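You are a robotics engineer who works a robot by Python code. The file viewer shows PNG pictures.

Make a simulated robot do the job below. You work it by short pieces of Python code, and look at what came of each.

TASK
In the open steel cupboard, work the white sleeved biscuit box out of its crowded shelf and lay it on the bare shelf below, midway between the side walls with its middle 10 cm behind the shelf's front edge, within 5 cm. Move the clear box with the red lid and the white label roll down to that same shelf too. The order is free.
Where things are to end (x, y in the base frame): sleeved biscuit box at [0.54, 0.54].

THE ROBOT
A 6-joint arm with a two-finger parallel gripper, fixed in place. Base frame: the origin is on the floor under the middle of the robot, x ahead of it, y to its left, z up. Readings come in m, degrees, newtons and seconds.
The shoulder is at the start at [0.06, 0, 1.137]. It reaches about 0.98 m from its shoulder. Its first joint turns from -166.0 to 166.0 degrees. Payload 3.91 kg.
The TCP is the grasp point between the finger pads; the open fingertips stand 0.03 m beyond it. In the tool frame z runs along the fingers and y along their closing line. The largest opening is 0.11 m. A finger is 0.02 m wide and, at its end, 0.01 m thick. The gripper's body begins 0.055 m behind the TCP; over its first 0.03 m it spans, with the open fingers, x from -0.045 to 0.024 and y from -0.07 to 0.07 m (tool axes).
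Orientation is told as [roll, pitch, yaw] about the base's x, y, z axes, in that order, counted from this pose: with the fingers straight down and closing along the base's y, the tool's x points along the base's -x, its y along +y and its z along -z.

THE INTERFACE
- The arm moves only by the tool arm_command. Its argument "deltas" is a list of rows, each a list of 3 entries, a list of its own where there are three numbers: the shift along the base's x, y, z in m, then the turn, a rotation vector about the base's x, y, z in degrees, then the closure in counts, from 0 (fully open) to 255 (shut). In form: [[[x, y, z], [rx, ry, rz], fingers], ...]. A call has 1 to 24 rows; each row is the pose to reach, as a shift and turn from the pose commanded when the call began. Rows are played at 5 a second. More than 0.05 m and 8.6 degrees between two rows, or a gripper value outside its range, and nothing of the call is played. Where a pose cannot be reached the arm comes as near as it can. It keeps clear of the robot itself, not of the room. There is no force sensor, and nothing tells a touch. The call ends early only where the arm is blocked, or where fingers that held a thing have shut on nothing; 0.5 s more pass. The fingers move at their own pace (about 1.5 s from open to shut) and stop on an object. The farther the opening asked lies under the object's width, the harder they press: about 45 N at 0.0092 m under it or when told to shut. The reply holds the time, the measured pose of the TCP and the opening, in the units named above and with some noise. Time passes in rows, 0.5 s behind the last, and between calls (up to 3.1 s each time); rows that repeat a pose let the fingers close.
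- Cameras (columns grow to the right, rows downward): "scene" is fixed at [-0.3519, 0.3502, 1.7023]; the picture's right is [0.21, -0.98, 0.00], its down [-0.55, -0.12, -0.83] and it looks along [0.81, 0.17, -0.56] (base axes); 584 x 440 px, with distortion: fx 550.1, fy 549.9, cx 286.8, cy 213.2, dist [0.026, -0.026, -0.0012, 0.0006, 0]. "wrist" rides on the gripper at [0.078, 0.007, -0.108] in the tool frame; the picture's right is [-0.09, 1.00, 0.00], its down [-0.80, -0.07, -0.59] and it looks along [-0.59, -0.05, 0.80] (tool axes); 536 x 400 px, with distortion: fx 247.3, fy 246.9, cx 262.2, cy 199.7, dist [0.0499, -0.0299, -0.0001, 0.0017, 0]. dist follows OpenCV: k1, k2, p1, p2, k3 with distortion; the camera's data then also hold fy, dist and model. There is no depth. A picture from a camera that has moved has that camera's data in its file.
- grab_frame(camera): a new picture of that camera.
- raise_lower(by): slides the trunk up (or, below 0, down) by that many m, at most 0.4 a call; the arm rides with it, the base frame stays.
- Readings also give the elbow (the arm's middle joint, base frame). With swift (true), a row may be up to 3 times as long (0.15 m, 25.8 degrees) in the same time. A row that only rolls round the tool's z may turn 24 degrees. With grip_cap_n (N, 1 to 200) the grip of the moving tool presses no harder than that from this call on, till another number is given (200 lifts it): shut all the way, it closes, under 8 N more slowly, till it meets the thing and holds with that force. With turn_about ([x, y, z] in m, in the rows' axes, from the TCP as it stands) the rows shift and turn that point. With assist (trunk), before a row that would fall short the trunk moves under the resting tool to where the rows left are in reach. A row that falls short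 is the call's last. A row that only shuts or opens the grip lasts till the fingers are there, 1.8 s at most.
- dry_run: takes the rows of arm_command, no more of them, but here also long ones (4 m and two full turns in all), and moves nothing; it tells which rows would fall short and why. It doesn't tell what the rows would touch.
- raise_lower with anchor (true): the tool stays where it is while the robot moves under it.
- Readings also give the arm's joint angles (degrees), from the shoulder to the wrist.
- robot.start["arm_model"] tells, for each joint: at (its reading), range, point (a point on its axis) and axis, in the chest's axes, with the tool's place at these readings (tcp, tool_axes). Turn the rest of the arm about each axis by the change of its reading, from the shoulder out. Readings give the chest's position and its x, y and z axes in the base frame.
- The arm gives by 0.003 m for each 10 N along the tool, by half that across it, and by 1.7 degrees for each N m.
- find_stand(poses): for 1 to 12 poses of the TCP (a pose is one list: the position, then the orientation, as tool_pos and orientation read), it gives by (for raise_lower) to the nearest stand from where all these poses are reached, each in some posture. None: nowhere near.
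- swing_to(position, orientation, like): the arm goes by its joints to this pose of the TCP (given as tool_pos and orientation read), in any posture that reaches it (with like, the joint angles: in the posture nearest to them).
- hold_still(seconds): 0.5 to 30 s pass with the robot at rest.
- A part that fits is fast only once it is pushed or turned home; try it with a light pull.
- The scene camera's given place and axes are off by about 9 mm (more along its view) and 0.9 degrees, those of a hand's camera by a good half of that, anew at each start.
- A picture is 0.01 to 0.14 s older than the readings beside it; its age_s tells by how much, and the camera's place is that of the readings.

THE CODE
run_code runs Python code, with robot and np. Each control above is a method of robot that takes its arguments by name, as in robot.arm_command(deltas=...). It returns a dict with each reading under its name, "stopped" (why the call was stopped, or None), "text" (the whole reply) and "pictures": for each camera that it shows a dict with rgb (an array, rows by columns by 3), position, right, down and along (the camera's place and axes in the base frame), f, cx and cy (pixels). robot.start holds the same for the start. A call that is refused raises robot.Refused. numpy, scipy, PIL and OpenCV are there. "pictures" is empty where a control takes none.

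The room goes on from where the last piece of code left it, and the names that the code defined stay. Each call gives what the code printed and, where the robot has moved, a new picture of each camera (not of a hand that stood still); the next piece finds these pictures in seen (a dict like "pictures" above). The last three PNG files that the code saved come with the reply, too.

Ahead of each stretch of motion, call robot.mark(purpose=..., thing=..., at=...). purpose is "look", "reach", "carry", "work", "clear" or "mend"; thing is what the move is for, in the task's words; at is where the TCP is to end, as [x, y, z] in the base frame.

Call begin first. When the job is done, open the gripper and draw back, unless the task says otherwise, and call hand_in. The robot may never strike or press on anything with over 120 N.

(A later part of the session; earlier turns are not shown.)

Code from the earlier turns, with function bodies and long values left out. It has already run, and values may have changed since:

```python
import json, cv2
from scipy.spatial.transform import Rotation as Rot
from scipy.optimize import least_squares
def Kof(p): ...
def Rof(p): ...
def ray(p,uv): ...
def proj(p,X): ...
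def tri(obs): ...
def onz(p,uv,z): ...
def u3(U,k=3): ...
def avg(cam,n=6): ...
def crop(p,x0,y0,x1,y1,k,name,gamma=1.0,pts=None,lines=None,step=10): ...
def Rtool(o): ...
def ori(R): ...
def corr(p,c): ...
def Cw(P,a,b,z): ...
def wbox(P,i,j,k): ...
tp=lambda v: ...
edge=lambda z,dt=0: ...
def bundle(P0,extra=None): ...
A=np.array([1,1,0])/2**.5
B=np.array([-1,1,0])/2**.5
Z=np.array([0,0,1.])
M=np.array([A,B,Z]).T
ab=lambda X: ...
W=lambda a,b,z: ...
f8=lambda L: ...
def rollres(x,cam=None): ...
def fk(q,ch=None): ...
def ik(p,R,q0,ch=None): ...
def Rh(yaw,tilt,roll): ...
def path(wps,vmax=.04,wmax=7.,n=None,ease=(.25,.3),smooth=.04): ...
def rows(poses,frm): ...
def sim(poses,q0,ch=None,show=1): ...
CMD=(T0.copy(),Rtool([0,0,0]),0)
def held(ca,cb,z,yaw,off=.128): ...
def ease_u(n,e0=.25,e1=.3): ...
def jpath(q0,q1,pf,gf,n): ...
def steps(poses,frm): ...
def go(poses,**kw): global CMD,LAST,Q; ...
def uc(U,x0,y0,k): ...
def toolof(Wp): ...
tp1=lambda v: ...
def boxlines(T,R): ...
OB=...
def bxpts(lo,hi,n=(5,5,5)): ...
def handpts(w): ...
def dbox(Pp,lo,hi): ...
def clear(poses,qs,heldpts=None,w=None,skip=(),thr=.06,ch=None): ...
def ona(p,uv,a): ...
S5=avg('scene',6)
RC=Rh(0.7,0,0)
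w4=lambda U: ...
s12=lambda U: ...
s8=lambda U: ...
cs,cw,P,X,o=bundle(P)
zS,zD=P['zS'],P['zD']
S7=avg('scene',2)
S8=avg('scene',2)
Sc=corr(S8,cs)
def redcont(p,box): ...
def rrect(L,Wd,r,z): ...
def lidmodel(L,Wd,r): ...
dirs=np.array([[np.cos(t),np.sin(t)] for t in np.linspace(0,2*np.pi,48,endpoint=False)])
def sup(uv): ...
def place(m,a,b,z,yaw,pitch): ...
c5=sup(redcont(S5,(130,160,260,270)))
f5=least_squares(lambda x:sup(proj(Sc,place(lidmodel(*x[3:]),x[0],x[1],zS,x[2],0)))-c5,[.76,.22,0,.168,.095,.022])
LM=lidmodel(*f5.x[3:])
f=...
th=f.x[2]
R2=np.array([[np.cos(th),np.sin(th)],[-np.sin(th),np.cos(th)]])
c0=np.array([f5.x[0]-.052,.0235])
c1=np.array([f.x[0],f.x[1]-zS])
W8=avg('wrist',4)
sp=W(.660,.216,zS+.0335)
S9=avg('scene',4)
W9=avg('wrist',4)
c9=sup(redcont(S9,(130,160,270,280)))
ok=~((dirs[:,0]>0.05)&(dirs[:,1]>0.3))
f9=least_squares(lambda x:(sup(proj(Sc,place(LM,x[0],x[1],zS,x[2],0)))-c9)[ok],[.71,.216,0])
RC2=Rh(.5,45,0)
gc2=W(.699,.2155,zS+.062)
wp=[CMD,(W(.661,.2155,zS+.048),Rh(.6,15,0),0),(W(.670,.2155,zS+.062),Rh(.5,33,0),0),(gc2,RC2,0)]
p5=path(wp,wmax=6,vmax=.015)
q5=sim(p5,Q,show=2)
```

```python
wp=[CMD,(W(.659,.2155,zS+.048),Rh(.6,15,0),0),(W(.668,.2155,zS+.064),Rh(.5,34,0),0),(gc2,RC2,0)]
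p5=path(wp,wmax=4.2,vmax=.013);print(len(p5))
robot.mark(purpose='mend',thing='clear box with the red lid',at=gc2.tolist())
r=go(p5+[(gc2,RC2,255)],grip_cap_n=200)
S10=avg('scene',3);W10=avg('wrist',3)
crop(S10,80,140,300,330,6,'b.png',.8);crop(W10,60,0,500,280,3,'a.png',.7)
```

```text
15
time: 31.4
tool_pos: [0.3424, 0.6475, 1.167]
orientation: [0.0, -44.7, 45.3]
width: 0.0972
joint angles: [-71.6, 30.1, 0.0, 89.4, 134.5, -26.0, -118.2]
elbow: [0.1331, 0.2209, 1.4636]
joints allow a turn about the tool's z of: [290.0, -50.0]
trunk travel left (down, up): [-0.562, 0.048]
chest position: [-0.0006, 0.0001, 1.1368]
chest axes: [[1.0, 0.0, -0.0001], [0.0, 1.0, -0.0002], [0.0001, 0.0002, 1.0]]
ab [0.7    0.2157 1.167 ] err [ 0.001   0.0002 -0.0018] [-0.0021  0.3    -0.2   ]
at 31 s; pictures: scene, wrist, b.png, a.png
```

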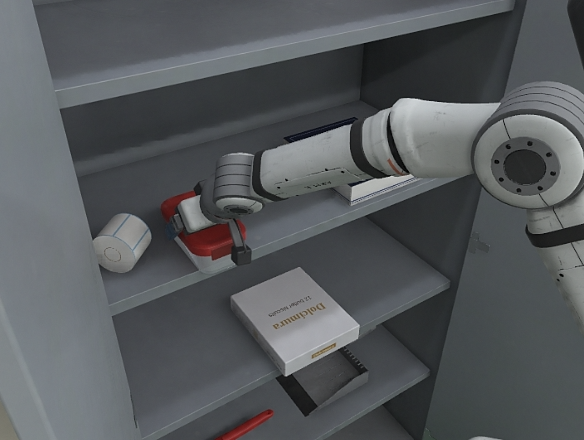

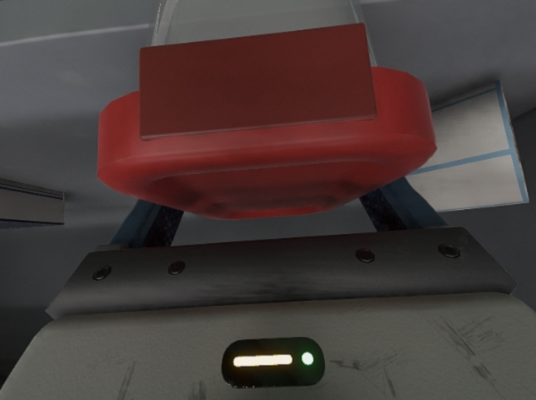

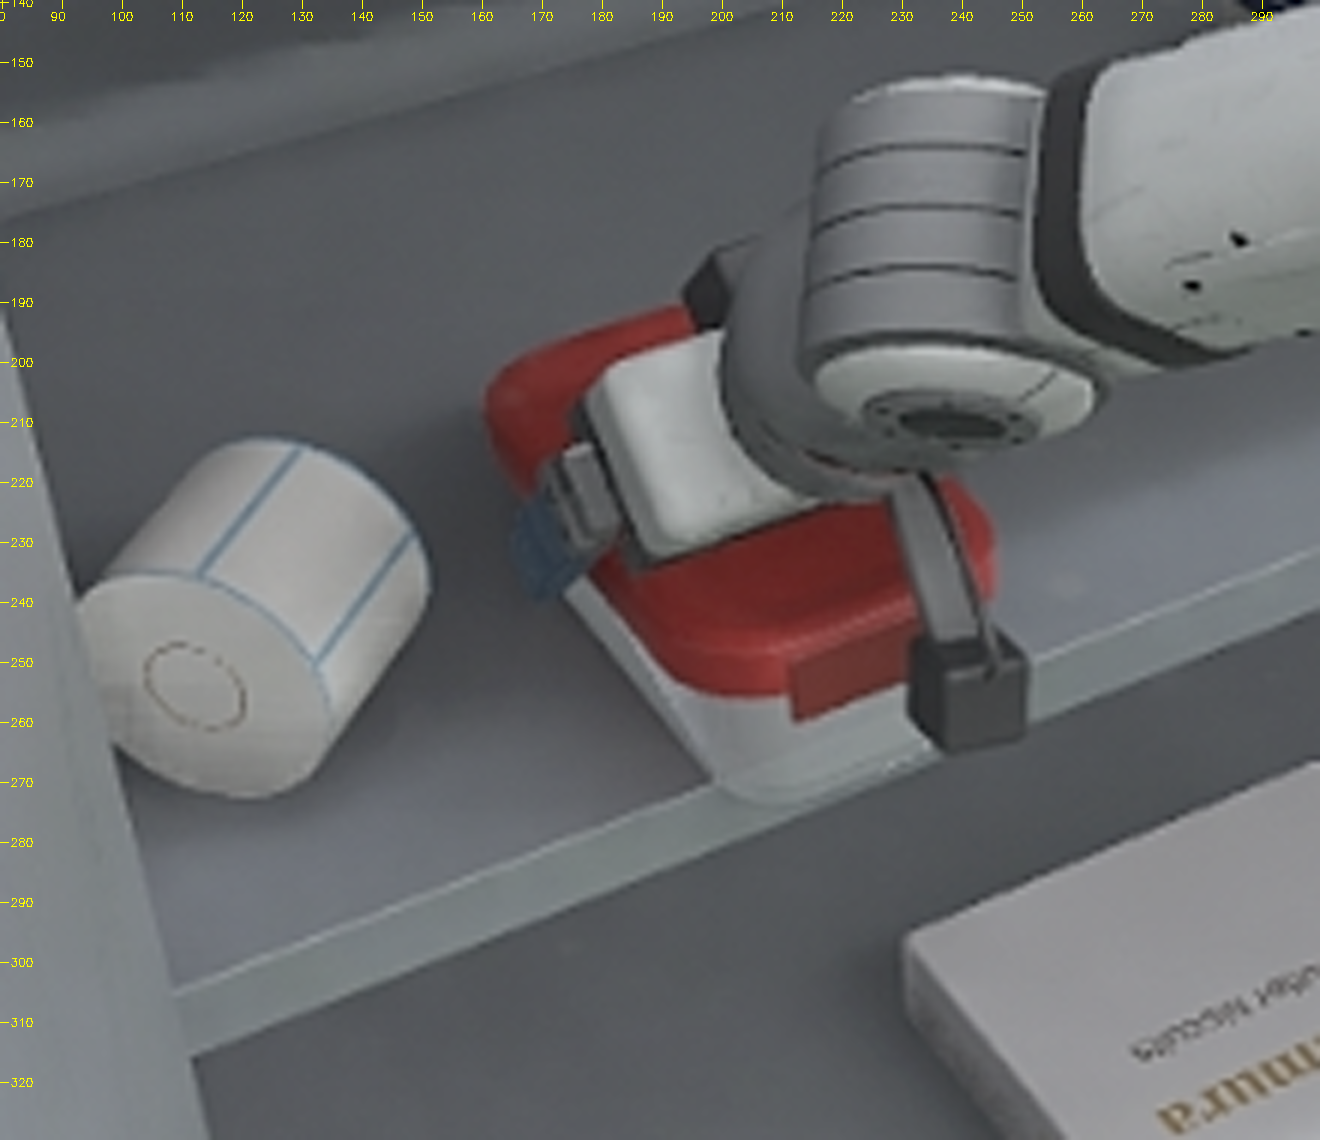

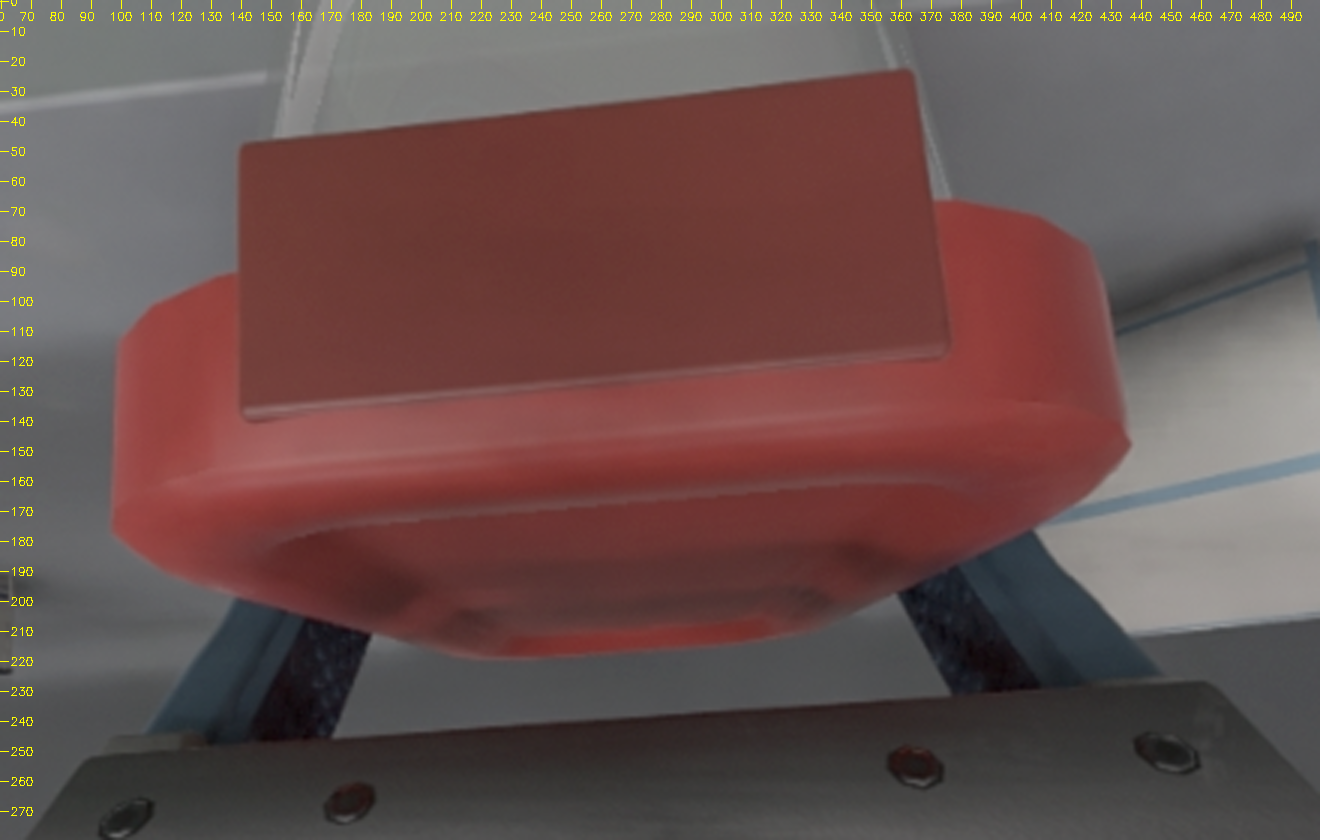

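```python
dc=W(.757,.225,zD+.0612)
robot.mark(purpose='carry',thing='clear box with the red lid',at=dc.tolist())
mid=(W(.688,.2145,zS+.089),RC2,255)
r=go(path([CMD,mid],n=4))
S11=avg('scene',3);W11=avg('wrist',3)
for Wx in (W10,seen['wrist'],W11):print(sup(redcont(Wx,(60,0,500,225)))[::6].round(1))
cp=(bxpts([.619,.167,zS],[.788,.2635,zS+.069],(10,6,4))@M.T-gc2)@RC2
wp=[CMD,(W(.60,.213,zS+.089),RC2,255),(W(.54,.215,zS+.055),RC2,255),(W(.527,.22,1.06),RC2,255),(W(.57,.222,.92),RC2,255),(W(.67,.225,zD+.095),RC2,255),(W(.753,.225,zD+.075),RC2,255)]
p6=path(wp,ease=(.15,.25),vmax=.04);print(len(p6),steps(p6,CMD))
q6=sim(p6,Q,show=2);clear(p6,q6,cp,.097,skip=('clear',),thr=.05)
print(robot.dry_run(deltas=rows(p6+[(dc,RC2,255)],CMD))['text'])
```

```text
time: 32.7
tool_pos: [0.3339, 0.6379, 1.1959]
orientation: [0.0, -44.7, 45.2]
width: 0.0972
joint angles: [-72.0, 27.1, 0.0, 89.9, 137.7, -28.1, -121.5]
elbow: [0.1274, 0.2033, 1.4768]
joints allow a turn about the tool's z of: [290.0, -50.0]
trunk travel left (down, up): [-0.562, 0.048]
chest position: [-0.0007, -0.0002, 1.1368]
chest axes: [[1.0, 0.0, 0.0], [0.0, 1.0, 0.0], [0.0, 0.0, 1.0]]
ab [0.6872 0.215  1.1959] err [-0.0008  0.0005  0.0001] [-0.0018  0.3    -0.3   ]
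[ 436.4  414.9  218.9   56.9  -96.4 -133.6  -23.1  240.4]
[ 436.4  414.9  218.9   56.9  -96.4 -133.6  -23.1  240.6]
[ 436.6  415.2  218.9   57.1  -96.4 -133.5  -22.9  240.8]
19 (np.float64(0.03976793615717238), np.float64(1.1224266176023228e-14))
0 [0.676 0.214 1.196] [ -73.   26.   92.  136.  -27. -119.] dq 3.0 elb [0.23 0.05 1.48] wr [0.53 0.21 1.34] 
2 [0.611 0.213 1.196] [ -76.   18.  104.  128.  -27. -108.] dq 7.0 elb [0.18 0.04 1.51] wr [0.47 0.21 1.34] 
4 [0.541 0.215 1.165] [-81.  13. 117. 113. -26. -89.] dq 11.0 elb [0.15 0.03 1.52] wr [0.4  0.21 1.31] 
6 [0.528 0.219 1.09 ] [-82.  20. 122.  89. -25. -61.] dq 14.0 elb [0.18 0.06 1.5 ] wr [0.38 0.22 1.23] 
8 [0.533 0.221 1.011] [-82.  29. 123.  67. -27. -37.] dq 11.0 elb [0.23 0.1  1.47] wr [0.39 0.22 1.16] 
10 [0.561 0.222 0.936] [-80.  41. 118.  54. -30. -24.] dq 6.0 elb [0.28 0.13 1.41] wr [0.42 0.22 1.08] 
12 [0.614 0.224 0.881] [-77.  51. 108.  50. -29. -23.] dq 6.0 elb [0.33 0.13 1.36] wr [0.47 0.22 1.03] 
14 [0.685 0.225 0.849] [-73.  60.  94.  54. -24. -31.] dq 7.0 elb [0.36 0.13 1.31] wr [0.54 0.22 0.99] 
16 [0.735 0.225 0.836] [-71.  65.  83.  62. -20. -42.] dq 6.0 elb [0.38 0.12 1.27] wr [0.59 0.22 0.98] 
18 [0.753 0.225 0.834] [-70.  67.  78.  68. -19. -49.] dq 2.0 elb [0.39 0.12 1.26] wr [0.61 0.22 0.98] 
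('hand', 'roll') [(0, 17), (1, 22)]
('held', 'shS') [(0, 26), (1, 26), (2, 26), (3, 19), (4, 24), (5, 33), (6, 37), (7, 46)]
('held', 'roll') [(0, 28), (1, 29), (2, 29), (3, 41)]
('held', 'shD') [(13, 41), (14, 28), (15, 19), (16, 15), (17, 13), (18, 13)]
('hand', 'shD') [(16, 49), (17, 47), (18, 46)]
('wj', 'shS') [(16, 45), (17, 41), (18, 39)]
('fore', 'shS') [(16, 47), (17, 38), (18, 35)]
every row is in reach
at 33 s; pictures: scene, wrist
```

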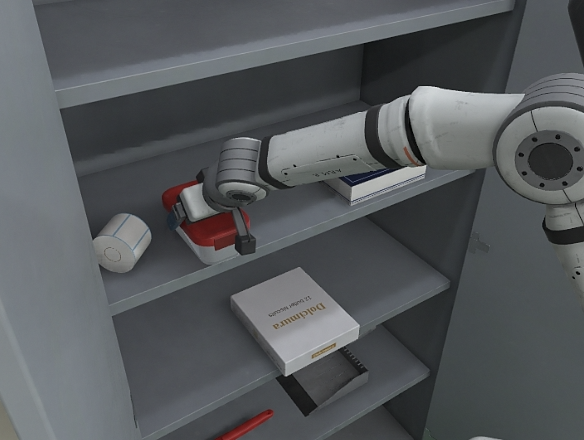

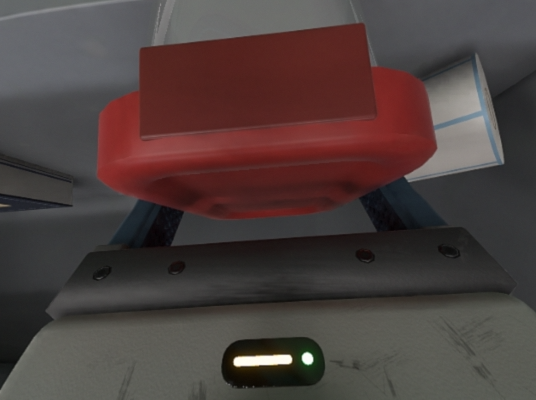

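```python
dc=W(.757,.225,zD+.0605)
wp=[CMD,(W(.60,.213,zS+.089),RC2,255),(W(.538,.215,zS+.058),RC2,255),(W(.525,.22,1.06),RC2,255),(W(.57,.222,.92),RC2,255),(W(.67,.225,zD+.098),RC2,255),(W(.748,.225,zD+.079),RC2,255),(dc,RC2,255)]
p6=path(wp,ease=(.13,.36),vmax=.04);print(len(p6),steps(p6,CMD));print(np.array([ab(x[0]) for x in p6[-6:]]))
robot.mark(purpose='carry',thing='clear box with the red lid',at=dc.tolist())
r=go(p6)
S12=avg('scene',2);W12=avg('wrist',2)
print(sup(redcont(W12,(60,0,500,225)))[::6].round(1))
crop(S12,130,270,370,440,6,'b.png',.8)
```

```text
21 (np.float64(0.039380827062765876), np.float64(1.1224266176023228e-14))
[[0.7052 0.225  0.8495]
 [0.7288 0.225  0.8455]
 [0.7456 0.225  0.8395]
 [0.7531 0.225  0.8301]
 [0.756  0.225  0.8224]
 [0.757  0.225  0.8194]]
time: 37.1
tool_pos: [0.3757, 0.6947, 0.8208]
orientation: [0.1, -44.8, 45.3]
width: 0.0972
joint angles: [-70.0, 68.6, 0.0, 76.4, 68.1, -18.4, -48.9]
elbow: [0.1896, 0.3603, 1.2472]
joints allow a turn about the tool's z of: [220.0, -120.0]
trunk travel left (down, up): [-0.562, 0.048]
chest position: [-0.0009, -0.0005, 1.1369]
chest axes: [[1.0, 0.0, 0.0002], [0.0, 1.0, 0.0003], [-0.0002, -0.0003, 1.0]]
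ab [0.7569 0.2256 0.8208] err [-0.0001  0.0006  0.0014] [ 0.0694  0.2005 -0.1294]
[ 436.9  415.4  205.6   57.1  -96.4 -133.6  -23.1  240.9]
at 37 s; pictures: scene, wrist, b.png
```

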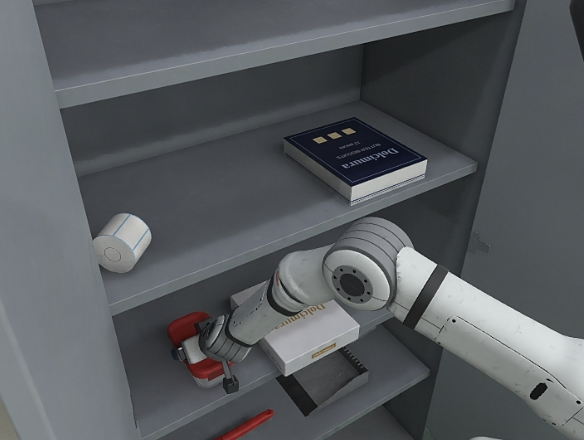

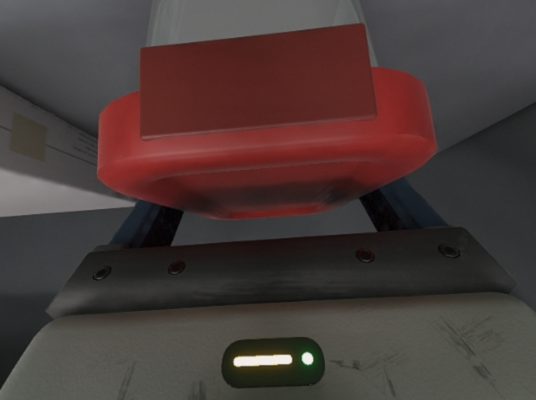

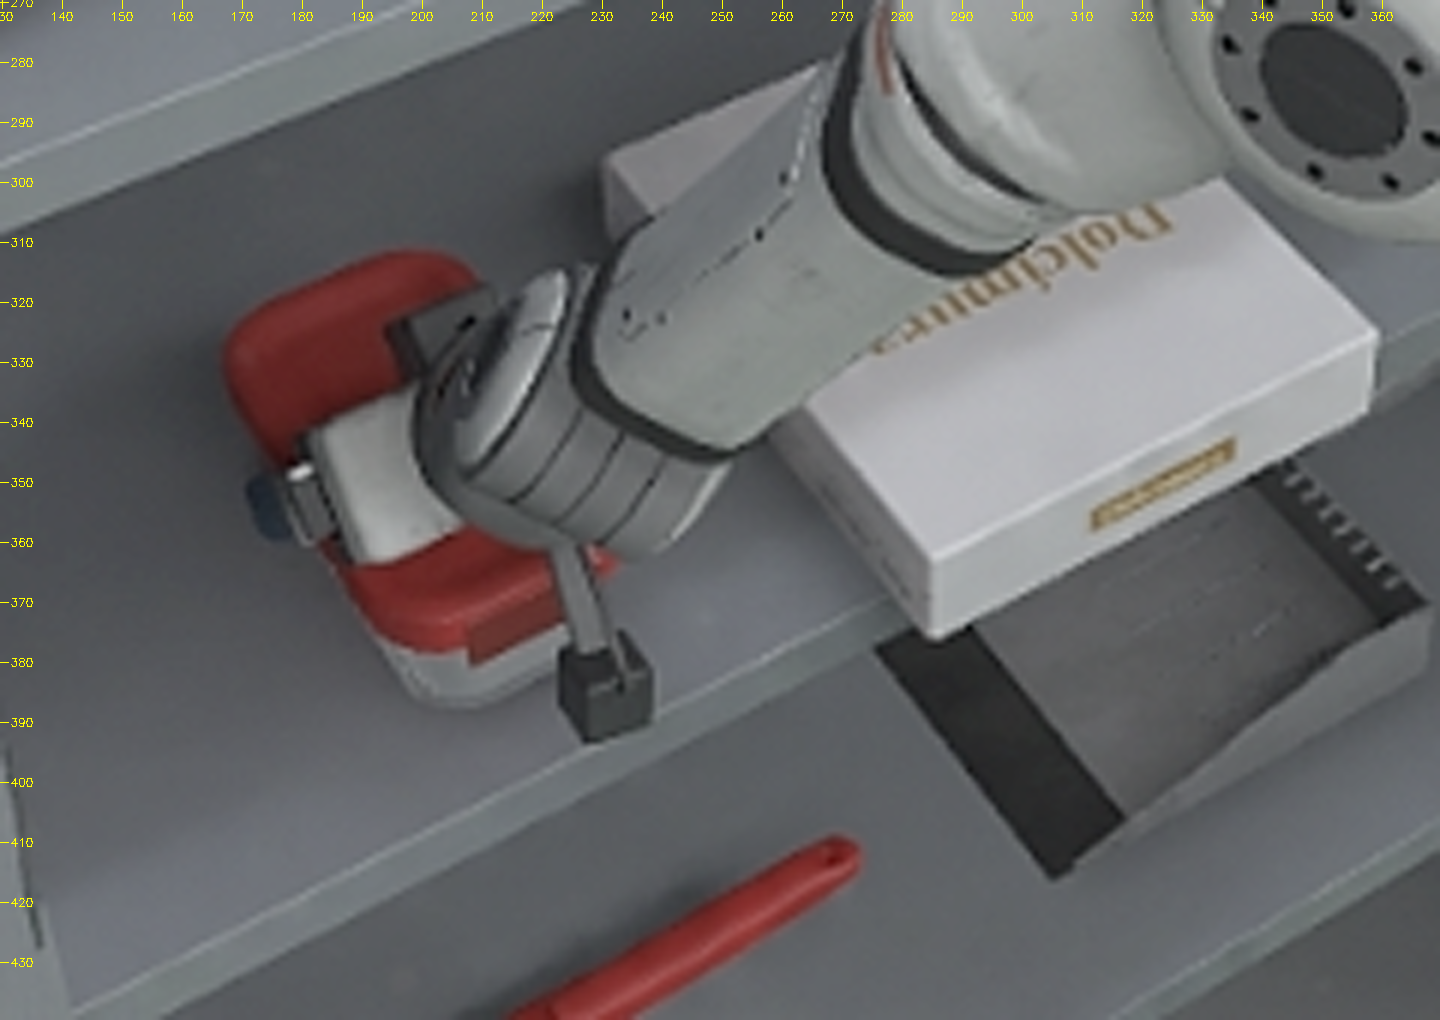

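```python
OB['clear']=([.677,.176,zD],[.847,.274,zD+.069]);OB['wallL']=([.635,.42,0],[1.06,.45,1.9]);OB['doorL']=([.2,.402,0],[.635,.55,1.9])
rc=W(.7455,.3427,zS+.0386);RR=Rh(44.5,42,0)
gr=rc-.006*RR[:,2];pr=rc-.085*RR[:,2];print(ab(gr),ab(pr))
st=(CMD[0],CMD[1],0)
wp=[st,(W(.715,.2246,zD+.105),RC2,0),(W(.61,.225,zD+.16),Rh(10,41,0),0),(W(.565,.235,1.06),Rh(33,33,0),20),(W(.60,.25,1.185),Rh(43,36,0),35),(pr,RR,42)]
p7=path(wp,vmax=.038,wmax=6,ease=(.2,.25));print(len(p7),steps(p7,st))
q7=sim(p7,Q,show=1);clear(p7,q7,thr=.05)
print(robot.dry_run(deltas=rows([st]+p7,CMD))['text'])
print(ik(gr,RR,q7[-1]))
```

```text
[0.7423 0.3396 1.1494] [0.7004 0.2984 1.2023]
20 (np.float64(0.03782456446570649), np.float64(5.972722063005076))
0 [0.752 0.225 0.826] [-70.  68.  78.  66. -19. -47.] dq 2.0 elb [0.39 0.12 1.26] wr [0.61 0.22 0.97] 
1 [0.74  0.225 0.84 ] [-71.  65.  82.  64. -19. -45.] dq 4.0 elb [0.38 0.12 1.27] wr [0.6  0.22 0.99] 
2 [0.721 0.225 0.859] [-71.  61.  87.  62. -21. -41.] dq 5.0 elb [0.37 0.12 1.3 ] wr [0.58 0.22 1.  ] 
3 [0.69  0.225 0.878] [-73.  56.  95.  56. -22. -34.] dq 7.0 elb [0.36 0.12 1.33] wr [0.54 0.22 1.02] 
4 [0.655 0.225 0.892] [-74.  52. 103.  45. -26. -24.] dq 11.0 elb [0.34 0.12 1.35] wr [0.51 0.21 1.03] 
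5 [0.621 0.225 0.909] [-75.  48. 111.  35. -29. -16.] dq 10.0 elb [0.32 0.12 1.38] wr [0.47 0.2  1.05] 
6 [0.6   0.225 0.935] [-75.  44. 116.  26. -31. -11.] dq 9.0 elb [0.3  0.11 1.4 ] wr [0.45 0.19 1.07] 
7 [0.585 0.227 0.965] [-74.  39. 121.  16. -33.  -7.] dq 10.0 elb [0.29 0.1  1.42] wr [0.43 0.18 1.09] 
8 [0.575 0.23  0.997] [-73.  35. 124.   6. -33.  -2.] dq 10.0 elb [0.27 0.08 1.44] wr [0.42 0.16 1.12] 
9 [0.567 0.233 1.033] [-72.  30. 125.  -5. -32.   3.] dq 11.0 elb [0.25 0.06 1.47] wr [0.42 0.15 1.15] 
10 [0.565 0.236 1.07 ] [-71.  25. 125. -15. -27.   9.] dq 11.0 elb [0.23 0.05 1.48] wr [0.42 0.14 1.18] 
11 [0.57  0.239 1.108] [-69.  21. 122. -29. -22.  20.] dq 14.0 elb [0.21 0.03 1.5 ] wr [0.43 0.14 1.22] 
12 [0.579 0.242 1.144] [-68.  18. 118. -50. -18.  39.] dq 21.0 elb [0.19 0.02 1.5 ] wr [0.45 0.13 1.26] 
13 [0.593 0.247 1.178] [-67.  17. 113. -79. -16.  67.] dq 29.0 elb [0.19 0.02 1.51] wr [0.47 0.13 1.3 ] 
14 [0.614 0.256 1.191] [-67.  19. 107. -99. -17.  86.] dq 20.0 elb [0.2  0.02 1.5 ] wr [0.5  0.14 1.31] 
15 [0.644 0.271 1.198] [ -67.   23.   99. -117.  -19.  105.] dq 18.0 elb [0.22 0.03 1.49] wr [0.53 0.16 1.33] 
16 [0.668 0.283 1.201] [ -68.   27.   92. -129.  -21.  116.] dq 12.0 elb [0.24 0.04 1.48] wr [0.56 0.17 1.33] 
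17 [0.686 0.291 1.202] [ -68.   30.   87. -135.  -23.  123.] dq 7.0 elb [0.25 0.05 1.47] wr [0.58 0.18 1.34] 
18 [0.696 0.296 1.202] [ -68.   31.   83. -139.  -25.  127.] dq 4.0 elb [0.26 0.05 1.46] wr [0.59 0.19 1.34] 
19 [0.7   0.298 1.202] [ -68.   32.   82. -140.  -25.  128.] dq 1.0 elb [0.27 0.05 1.46] wr [0.59 0.19 1.34] 
('hand', 'shD') [(0, 39)]
('hand', 'clear') [(0, 6), (1, 6), (2, 7), (3, 23), (4, 37)]
('wj', 'shS') [(0, 47), (1, 40), (2, 36)]
('fore', 'shS') [(0, 39), (1, 42), (2, 47)]
('hand', 'shS') [(10, 36), (11, 24), (12, 26), (13, 46)]
('hand', 'roll') [(15, 32), (16, 20), (17, 12), (18, 7), (19, 4)]
('wj', 'shU') [(17, 46), (18, 37), (19, 34)]
('fore', 'shU') [(19, 49)]
every row is in reach
(array([ -69.9254,   42.8392,   71.5014, -142.2189,  -23.9772,  131.3062]), np.float64(1.6170162700146716e-07))
at 37 s; pictures: scene, wrist
```

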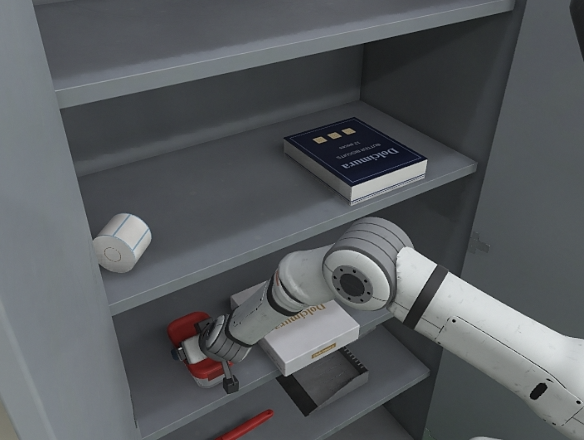

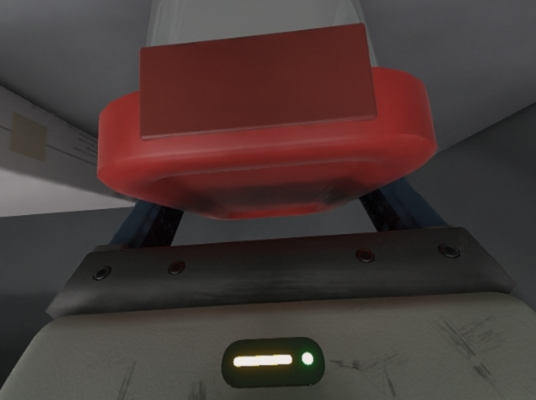

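```python
pr=rc-.09*RR[:,2]
wp=[st,(W(.715,.2246,zD+.105),RC2,0),(W(.615,.23,zD+.16),RC2,0),(W(.578,.25,1.06),RC2,20),(W(.61,.27,1.18),RC2,35),(pr,RC2,42)]
base=path(wp,vmax=.038,ease=(.2,.25));qb=sim(base[:4],Q,show=0)
qe,_=ik(pr,RR,[-68,32,82,40,25,-52]);print(qe)
k0=2;pp=np.array([b_[0] for b_ in base]);sl=np.r_[0,np.cumsum(np.linalg.norm(np.diff(pp[k0:],axis=0),axis=1))];sl/=sl[-1]
p7=list(base[:k0+1]);q=qb[k0]
for u,b_ in zip(sl[1:],base[k0+1:]):
    uu=u*u*(3-2*u);w=qb[k0][3:]+(qe[3:]-qb[k0][3:])*uu
    q=np.r_[least_squares(lambda x:(fk(np.r_[x,w])[0]-b_[0])*100,q[:3]).x,w];p7.append((b_[0],fk(q)[1],b_[2]))
p7[-1]=(pr,RR,42);print(len(p7),steps(p7,st))
q7=sim(p7,Q,show=1);clear(p7,q7,thr=.05)
print([(int(np.degrees(np.arctan2(R[:,2]@B,R[:,2]@A))),int(np.degrees(np.arcsin(-R[2,2])))) for _,R,_ in p7])
print(robot.dry_run(deltas=rows([st]+p7,CMD))['text'])
```

```text
[-67.9032  31.3875  82.6203  39.6439  25.3877 -51.6542]
19 (np.float64(0.03694862338166225), np.float64(4.84350485288059))
0 [0.752 0.225 0.826] [-70.  67.  78.  66. -19. -47.] dq 2.0 elb [0.39 0.12 1.26] wr [0.61 0.22 0.97] 
1 [0.74  0.225 0.84 ] [-71.  65.  82.  64. -19. -45.] dq 4.0 elb [0.38 0.12 1.27] wr [0.59 0.22 0.99] 
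2 [0.72  0.225 0.86 ] [-71.  61.  87.  62. -21. -41.] dq 5.0 elb [0.37 0.12 1.3 ] wr [0.57 0.22 1.  ] 
3 [0.689 0.225 0.879] [-72.  56.  94.  61. -20. -41.] dq 7.0 elb [0.36 0.12 1.33] wr [0.55 0.22 1.03] 
4 [0.655 0.227 0.893] [-73.  52. 100.  61. -18. -42.] dq 6.0 elb [0.34 0.12 1.36] wr [0.52 0.22 1.05] 
5 [0.623 0.229 0.91 ] [-74.  47. 105.  59. -15. -43.] dq 5.0 elb [0.32 0.11 1.38] wr [0.5  0.21 1.07] 
6 [0.605 0.232 0.938] [-74.  42. 109.  57. -11. -43.] dq 5.0 elb [0.3  0.1  1.41] wr [0.49 0.21 1.1 ] 
7 [0.592 0.237 0.973] [-74.  37. 111.  55.  -7. -44.] dq 5.0 elb [0.28 0.09 1.43] wr [0.48 0.2  1.14] 
8 [0.583 0.242 1.008] [-73.  32. 112.  53.  -2. -45.] dq 5.0 elb [0.26 0.07 1.45] wr [0.47 0.19 1.17] 
9 [0.579 0.248 1.044] [-72.  28. 112.  50.   3. -47.] dq 5.0 elb [0.24 0.06 1.47] wr [0.47 0.18 1.21] 
10 [0.579 0.253 1.081] [-72.  25. 111.  48.   8. -48.] dq 5.0 elb [0.22 0.05 1.48] wr [0.48 0.18 1.24] 
11 [0.585 0.258 1.117] [-71.  23. 109.  45.  13. -49.] dq 5.0 elb [0.21 0.04 1.49] wr [0.48 0.17 1.27] 
12 [0.595 0.263 1.152] [-70.  21. 105.  43.  18. -50.] dq 4.0 elb [0.21 0.03 1.5 ] wr [0.5  0.17 1.31] 
13 [0.61 0.27 1.18] [-69.  21. 101.  42.  21. -51.] dq 4.0 elb [0.21 0.03 1.5 ] wr [0.51 0.17 1.33] 
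14 [0.636 0.279 1.195] [-69.  24.  95.  41.  23. -51.] dq 6.0 elb [0.22 0.04 1.49] wr [0.53 0.18 1.34] 
15 [0.662 0.286 1.202] [-68.  27.  90.  40.  25. -51.] dq 5.0 elb [0.24 0.04 1.48] wr [0.56 0.18 1.34] 
16 [0.681 0.292 1.205] [-68.  29.  86.  40.  25. -52.] dq 4.0 elb [0.25 0.05 1.47] wr [0.58 0.19 1.34] 
17 [0.693 0.295 1.206] [-68.  31.  83.  40.  25. -52.] dq 2.0 elb [0.26 0.05 1.46] wr [0.59 0.19 1.34] 
18 [0.698 0.296 1.206] [-68.  31.  83.  40.  25. -52.] dq 1.0 elb [0.26 0.05 1.46] wr [0.59 0.19 1.34] 
('hand', 'shD') [(0, 39)]
('hand', 'clear') [(0, 6), (1, 6), (2, 7), (3, 22), (4, 37)]
('wj', 'shS') [(0, 47), (1, 40), (2, 36), (3, 43)]
('fore', 'shS') [(0, 39), (1, 42), (2, 47)]
('hand', 'shS') [(8, 41), (9, 40), (10, 32), (11, 14), (12, 19), (13, 41)]
('hand', 'roll') [(13, 46), (14, 25), (15, 17), (16, 13), (17, 11), (18, 9)]
('wj', 'shU') [(16, 41), (17, 35), (18, 33)]
('fore', 'shU') [(17, 50), (18, 48)]
[(0, 45), (0, 45), (0, 45), (1, 46), (3, 49), (7, 52), (12, 53), (19, 54), (25, 53), (31, 52), (36, 51), (40, 50), (43, 48), (44, 46), (45, 45), (45, 43), (44, 42), (44, 42), (44, 42)]
every row is in reach
at 37 s; pictures: scene, wrist
```

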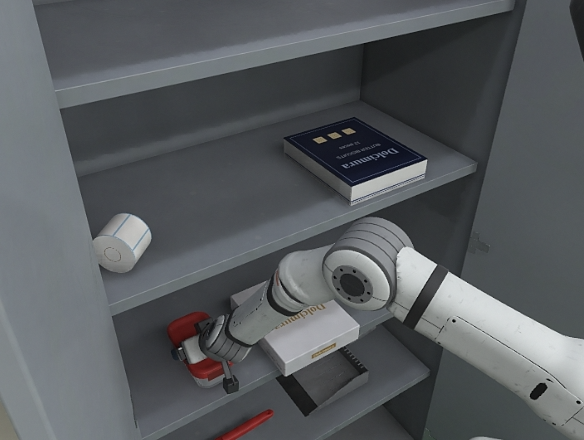

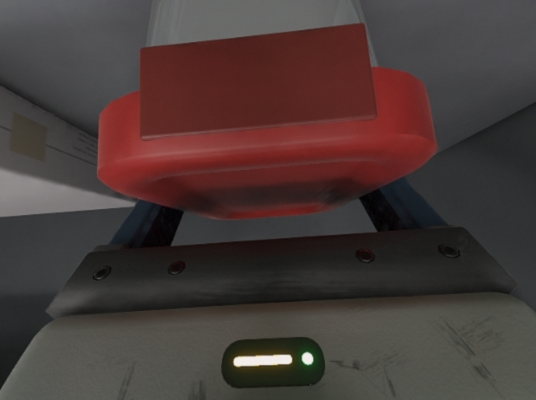

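```python
wp=[st,(W(.715,.2246,zD+.105),RC2,0),(W(.61,.23,zD+.16),RC2,0),(W(.563,.25,1.06),RC2,20),(W(.598,.27,1.18),RC2,35),(pr,RC2,42)]
base=path(wp,vmax=.04,ease=(.22,.25));qb=sim(base[:4],Q,show=0)
k0=2;pp=np.array([b_[0] for b_ in base]);sl=np.r_[0,np.cumsum(np.linalg.norm(np.diff(pp[k0:],axis=0),axis=1))];sl/=sl[-1]
p7=list(base[:k0+1]);q=qb[k0]
for u,b_ in zip(sl[1:],base[k0+1:]):
    uu=u*u*(3-2*u);w=qb[k0][3:]+(qe[3:]-qb[k0][3:])*uu
    q=np.r_[least_squares(lambda x:(fk(np.r_[x,w])[0]-b_[0])*100,q[:3]).x,w];p7.append((b_[0],fk(q)[1],b_[2]))
p7[-1]=(pr,RR,42);print(len(p7),steps(p7,st))
q7=sim(p7,Q,show=0);clear(p7,q7,thr=.035)
t=robot.dry_run(deltas=rows([st]+p7,CMD))['text'];print(t)
assert 'every row' in t
robot.mark(purpose='clear',thing='clear box with the red lid',at=st[0].tolist())
r=go([st]);assert r['width']>.107
robot.mark(purpose='reach',thing='white label roll',at=gr.tolist())
r=go(p7)
S13=avg('scene',3);W13=avg('wrist',4)
def rolllines(c,yaw,r=.0386,w=.0619):
    n=np.cos(yaw)*A+np.sin(yaw)*B;e=np.cross(Z,n)
    return [[c+s_*w/2*n+r*(np.cos(t)*e+np.sin(t)*Z) for t in np.linspace(0,2*np.pi,37)] for s_ in(-1,1)]
crop(corr(W13,cw),120,20,420,260,5,'a.png',.8,lines=rolllines(rc,np.radians(-45.5)))
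```

```text
19 (np.float64(0.038729951772764025), np.float64(4.954470608130323))
('hand', 'clear') [(0, 6), (1, 6), (2, 6), (3, 21)]
('hand', 'shS') [(11, 27), (12, 31)]
('hand', 'roll') [(14, 24), (15, 16), (16, 12), (17, 11), (18, 9)]
('wj', 'shU') [(17, 35), (18, 33)]
every row is in reach
time: 37.7
tool_pos: [0.3766, 0.6945, 0.8183]
orientation: [0.1, -44.8, 45.3]
width: 0.1098
joint angles: [-70.0, 68.7, 0.0, 76.3, 67.9, -18.4, -48.8]
elbow: [0.1896, 0.3603, 1.2472]
joints allow a turn about the tool's z of: [220.0, -120.0]
trunk travel left (down, up): [-0.562, 0.048]
chest position: [-0.0007, -0.0001, 1.1367]
chest axes: [[1.0, 0.0, 0.0], [0.0, 1.0, 0.0], [0.0, 0.0, 1.0]]
ab [0.7574 0.2248 0.8183] err [ 0.0004 -0.0002 -0.0011] [ 0.0694  0.2005 -0.1294]
time: 42.0
tool_pos: [0.2853, 0.7022, 1.2041]
orientation: [0.0, -48.0, 89.2]
width: 0.0935
joint angles: [-67.9, 31.5, 0.0, 82.6, 39.5, 25.3, -51.4]
elbow: [0.1552, 0.2197, 1.4573]
joints allow a turn about the tool's z of: [220.0, -120.0]
trunk travel left (down, up): [-0.562, 0.048]
chest position: [-0.0006, 0.0, 1.1368]
chest axes: [[1.0, 0.0, -0.0001], [0.0, 1.0, -0.0002], [0.0001, 0.0002, 1.0]]
ab [0.6983 0.2948 1.2041] err [ 0.0005 -0.001  -0.0015] [ 0.  -0.  -0.3]
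at 42 s; pictures: scene, wrist, a.png
```

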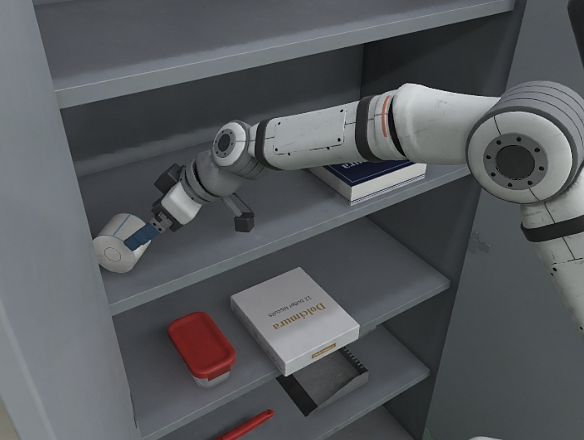

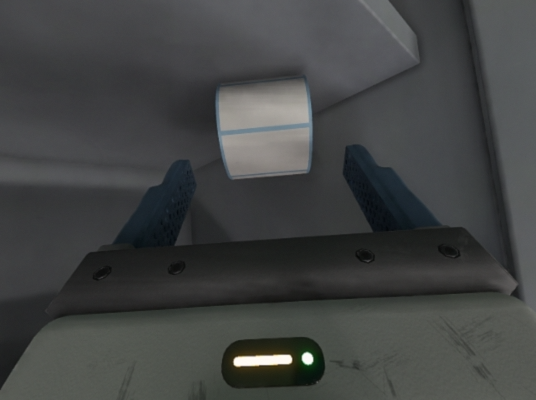

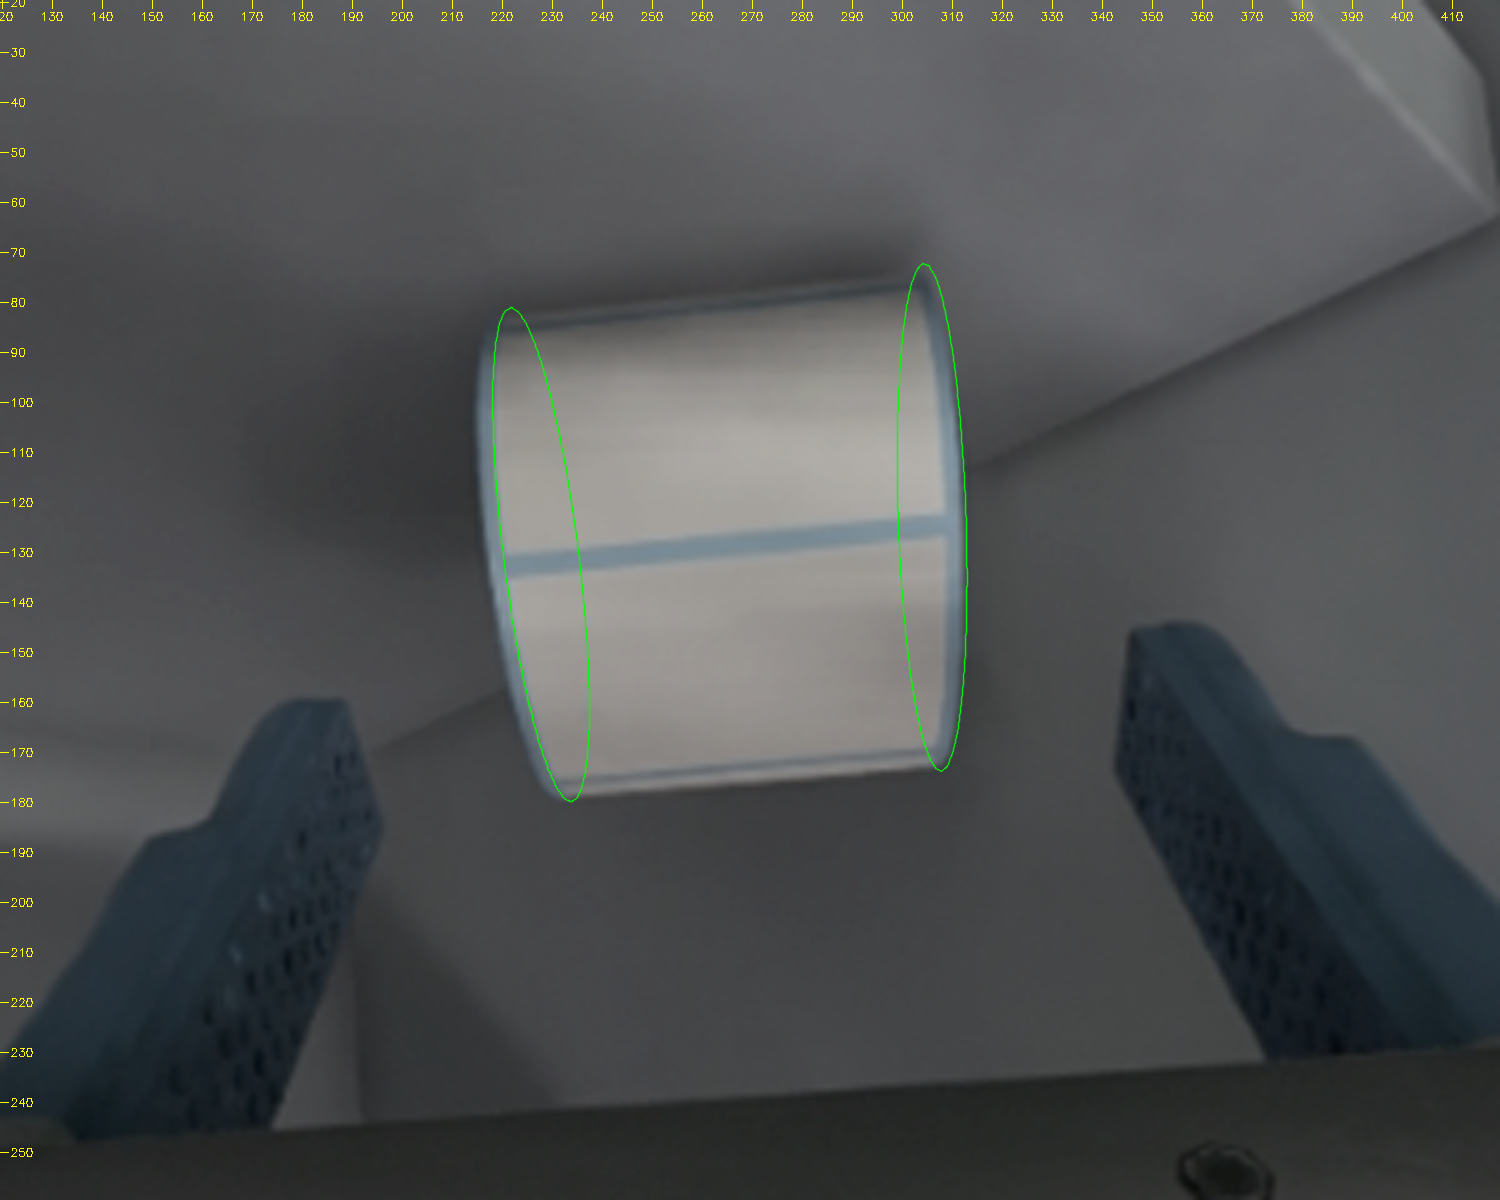

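```python
print('shelf left corner',ab(onz(corr(W13,cw),(420,62.5),zS)))
rc=rc-.001*RR[:,1];gr=rc-.006*RR[:,2]+[0,0,.001]
robot.mark(purpose='reach',thing='white label roll',at=gr.tolist())
r=go(path([CMD,(gr,RR,55)],n=6)+[(gr,RR,255)],grip_cap_n=35);rgr=r
S14=avg('scene',2);W14=avg('wrist',3)
rp=(np.vstack(rolllines(rc,np.radians(-45.5)))-gr)@RR
RR2=Rh(38,42,0);dr=W(.772,-.205,zD+(r['tool_pos'][2]-zS))
wp=[CMD,(W(.715,.315,zS+.075),RR,255),(W(.62,.245,zS+.075),RR,255),(W(.565,.17,zS+.02),RR,255),(W(.56,.05,1.02),Rh(42,42,0),255),(W(.62,-.11,.905),RR2,255),(W(.745,-.2,zD+.078),RR2,255),(dr,RR2,255)]
p8=path(wp,vmax=.043,ease=(.13,.25));print(len(p8),steps(p8,CMD))
q8=sim(p8,Q,show=2);clear(p8,q8,rp,.063,skip=('roll',),thr=.05)
```

```text
shelf left corner [0.6559 0.4247 1.1068]
time: 45.5
tool_pos: [0.2862, 0.7657, 1.1488]
orientation: [0.2, -47.8, 89.2]
width: 0.064
joint angles: [-69.8, 42.9, 0.0, 71.1, 37.1, 24.4, -47.9]
elbow: [0.164, 0.2787, 1.4029]
joints allow a turn about the tool's z of: [220.0, -120.0]
trunk travel left (down, up): [-0.562, 0.048]
chest position: [-0.0007, -0.0001, 1.1368]
chest axes: [[1.0, 0.0, 0.0], [0.0, 1.0, 0.0], [0.0, 0.0, 1.0]]
ab [0.7438 0.3391 1.1488] err [ 0.0008  0.0002 -0.0016] [-0.0439  0.2367 -0.1516]
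25 (np.float64(0.041548767327108514), np.float64(1.024230087295466))
0 [0.737 0.333 1.16 ] [-70.  41.  73.  38.  24. -49.] dq 2.0 elb [0.31 0.08 1.41] wr [0.63 0.23 1.3 ] 
2 [0.694 0.299 1.182] [-68.  32.  85.  44.  23. -56.] dq 9.0 elb [0.27 0.06 1.46] wr [0.59 0.19 1.32] 
4 [0.626 0.251 1.182] [-66.  22. 102.  59.  20. -74.] dq 9.0 elb [0.21 0.02 1.49] wr [0.52 0.14 1.32] 
6 [0.576 0.196 1.151] [ -62.   16.  117.   83.   20. -101.] dq 16.0 elb [0.18 0.   1.51] wr [0.47 0.09 1.29] 
8 [0.562 0.135 1.097] [ -55.   18.  124.  101.   25. -126.] dq 11.0 elb [ 0.2  -0.01  1.5 ] wr [0.45 0.03 1.23] 
10 [0.56  0.074 1.04 ] [ -47.   24.  128.  111.   31. -144.] dq 8.0 elb [ 0.24 -0.04  1.49] wr [ 0.45 -0.03  1.18] 
12 [0.565 0.009 0.989] [ -38.   32.  127.  112.   36. -153.] dq 4.0 elb [ 0.28 -0.07  1.46] wr [ 0.45 -0.09  1.13] 
14 [ 0.589 -0.056  0.943] [ -31.   40.  121.  109.   39. -156.] dq 4.0 elb [ 0.32 -0.11  1.42] wr [ 0.47 -0.15  1.08] 
16 [ 0.625 -0.117  0.9  ] [ -25.   49.  110.  102.   40. -152.] dq 6.0 elb [ 0.35 -0.15  1.37] wr [ 0.5  -0.21  1.04] 
18 [ 0.683 -0.168  0.871] [ -22.   58.   94.   91.   40. -141.] dq 9.0 elb [ 0.37 -0.18  1.32] wr [ 0.56 -0.26  1.01] 
20 [ 0.737 -0.198  0.843] [ -22.   67.   78.   82.   41. -130.] dq 8.0 elb [ 0.39 -0.19  1.26] wr [ 0.62 -0.29  0.98] 
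22 [ 0.764 -0.204  0.813] [ -22.   73.   68.   78.   42. -125.] dq 4.0 elb [ 0.4  -0.2   1.22] wr [ 0.64 -0.3   0.95] 
24 [ 0.772 -0.205  0.801] [ -22.   76.   65.   77.   42. -123.] dq 1.0 elb [ 0.41 -0.2   1.2 ] wr [ 0.65 -0.3   0.94] 
('hand', 'shS') [(0, 26), (1, 44), (2, 47), (3, 47), (4, 47), (5, 42), (6, 41), (7, 40), (8, 42)]
('hand', 'wallL') [(0, 37), (1, 48)]
('held', 'shS') [(0, 10), (1, 28), (2, 31), (3, 31), (4, 31), (5, 33), (6, 35), (7, 38), (8, 39), (9, 43)]
('held', 'wallL') [(0, 34), (1, 46)]
('hand', 'doorL') [(1, 49)]
('wj', 'shU') [(1, 45)]
('held', 'white') [(17, 40), (18, 40), (19, 46)]
('hand', 'white') [(18, 47)]
('wj', 'shS') [(18, 43), (19, 33), (20, 34), (21, 46)]
('fore', 'shS') [(19, 38), (20, 27), (21, 26), (22, 27), (23, 29), (24, 30)]
('wj', 'wallR') [(20, 44), (21, 39), (22, 37), (23, 36), (24, 36)]
('wj', 'doorR') [(20, 44), (21, 39), (22, 39), (23, 39), (24, 39)]
('fore', 'blue') [(20, 50), (21, 48)]
('held', 'shD') [(20, 40), (21, 24), (22, 10), (23, 1), (24, -2)]
('hand', 'shD') [(21, 41), (22, 27), (23, 18), (24, 14)]
at 46 s; pictures: scene, wrist
```

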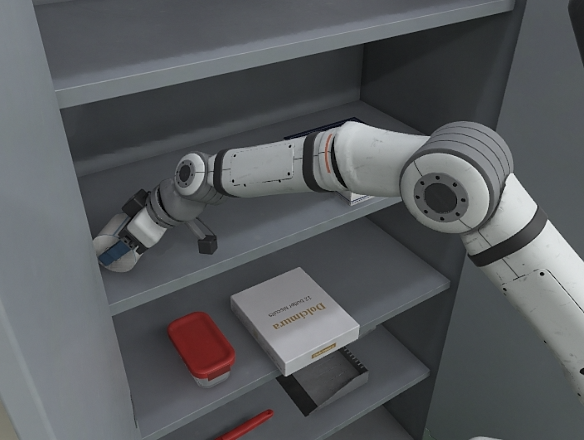

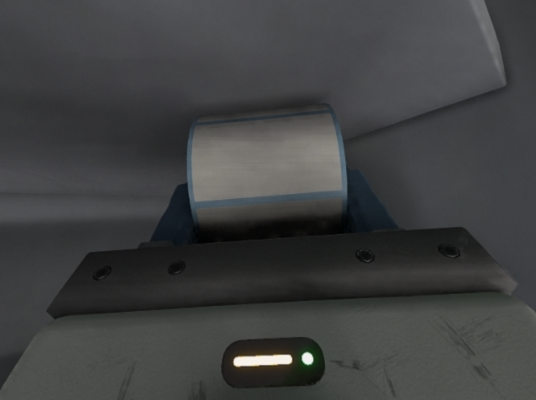

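```python
dr=W(.765,-.205,zD+.0422)
wp=[CMD,(W(.715,.315,zS+.075),RR,255),(W(.62,.245,zS+.075),RR,255),(W(.565,.17,zS+.02),RR,255),(W(.558,.05,1.02),Rh(42,42,0),255),(W(.615,-.11,.905),RR2,255),(W(.735,-.199,zD+.075),RR2,255),(dr,RR2,255)]
p8=path(wp,vmax=.043,ease=(.13,.28),n=24);print(steps(p8,CMD))
q8=sim(p8,Q,show=0);clear(p8,q8,rp,.064,skip=('roll',),thr=.036)
t=robot.dry_run(deltas=rows(p8,CMD))['text'];print(t);assert 'every row' in t
robot.mark(purpose='carry',thing='white label roll',at=dr.tolist())
r=go(p8)
S15=avg('scene',2);W15=avg('wrist',3)
crop(corr(W15,cw),0,0,536,300,3,'a.png',.6,step=20,lines=[[W(.6546,-.42,zD),W(.6546,-.1,zD),W(.6546,0,zD)]])
```

```text
(np.float64(0.04382554719437439), np.float64(1.074117516610636))
('hand', 'shS') [(0, 26)]
('held', 'shS') [(0, 10), (1, 29), (2, 31), (3, 31), (4, 32), (5, 33)]
('held', 'wallL') [(0, 35)]
('fore', 'shS') [(19, 35), (20, 33), (21, 32), (22, 32), (23, 33)]
('held', 'shD') [(20, 22), (21, 9), (22, 1), (23, -2)]
('hand', 'shD') [(21, 25), (22, 17), (23, 14)]
every row is in reach
time: 50.6
tool_pos: [0.6869, 0.3953, 0.8031]
orientation: [0.1, -48.0, 83.1]
width: 0.064
joint angles: [-21.8, 74.7, 0.0, 66.7, 77.9, 41.9, -124.7]
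elbow: [0.428, 0.1472, 1.2064]
joints allow a turn about the tool's z of: [290.0, -40.0]
trunk travel left (down, up): [-0.562, 0.048]
chest position: [-0.0008, -0.0003, 1.1369]
chest axes: [[1.0, 0.0, 0.0001], [0.0, 1.0, 0.0001], [-0.0001, -0.0001, 1.0]]
ab [ 0.7652 -0.2062  0.8031] err [ 0.0002 -0.0012  0.002 ] [0.0527 0.0412 0.1743]
at 51 s; pictures: scene, wrist, a.png
```

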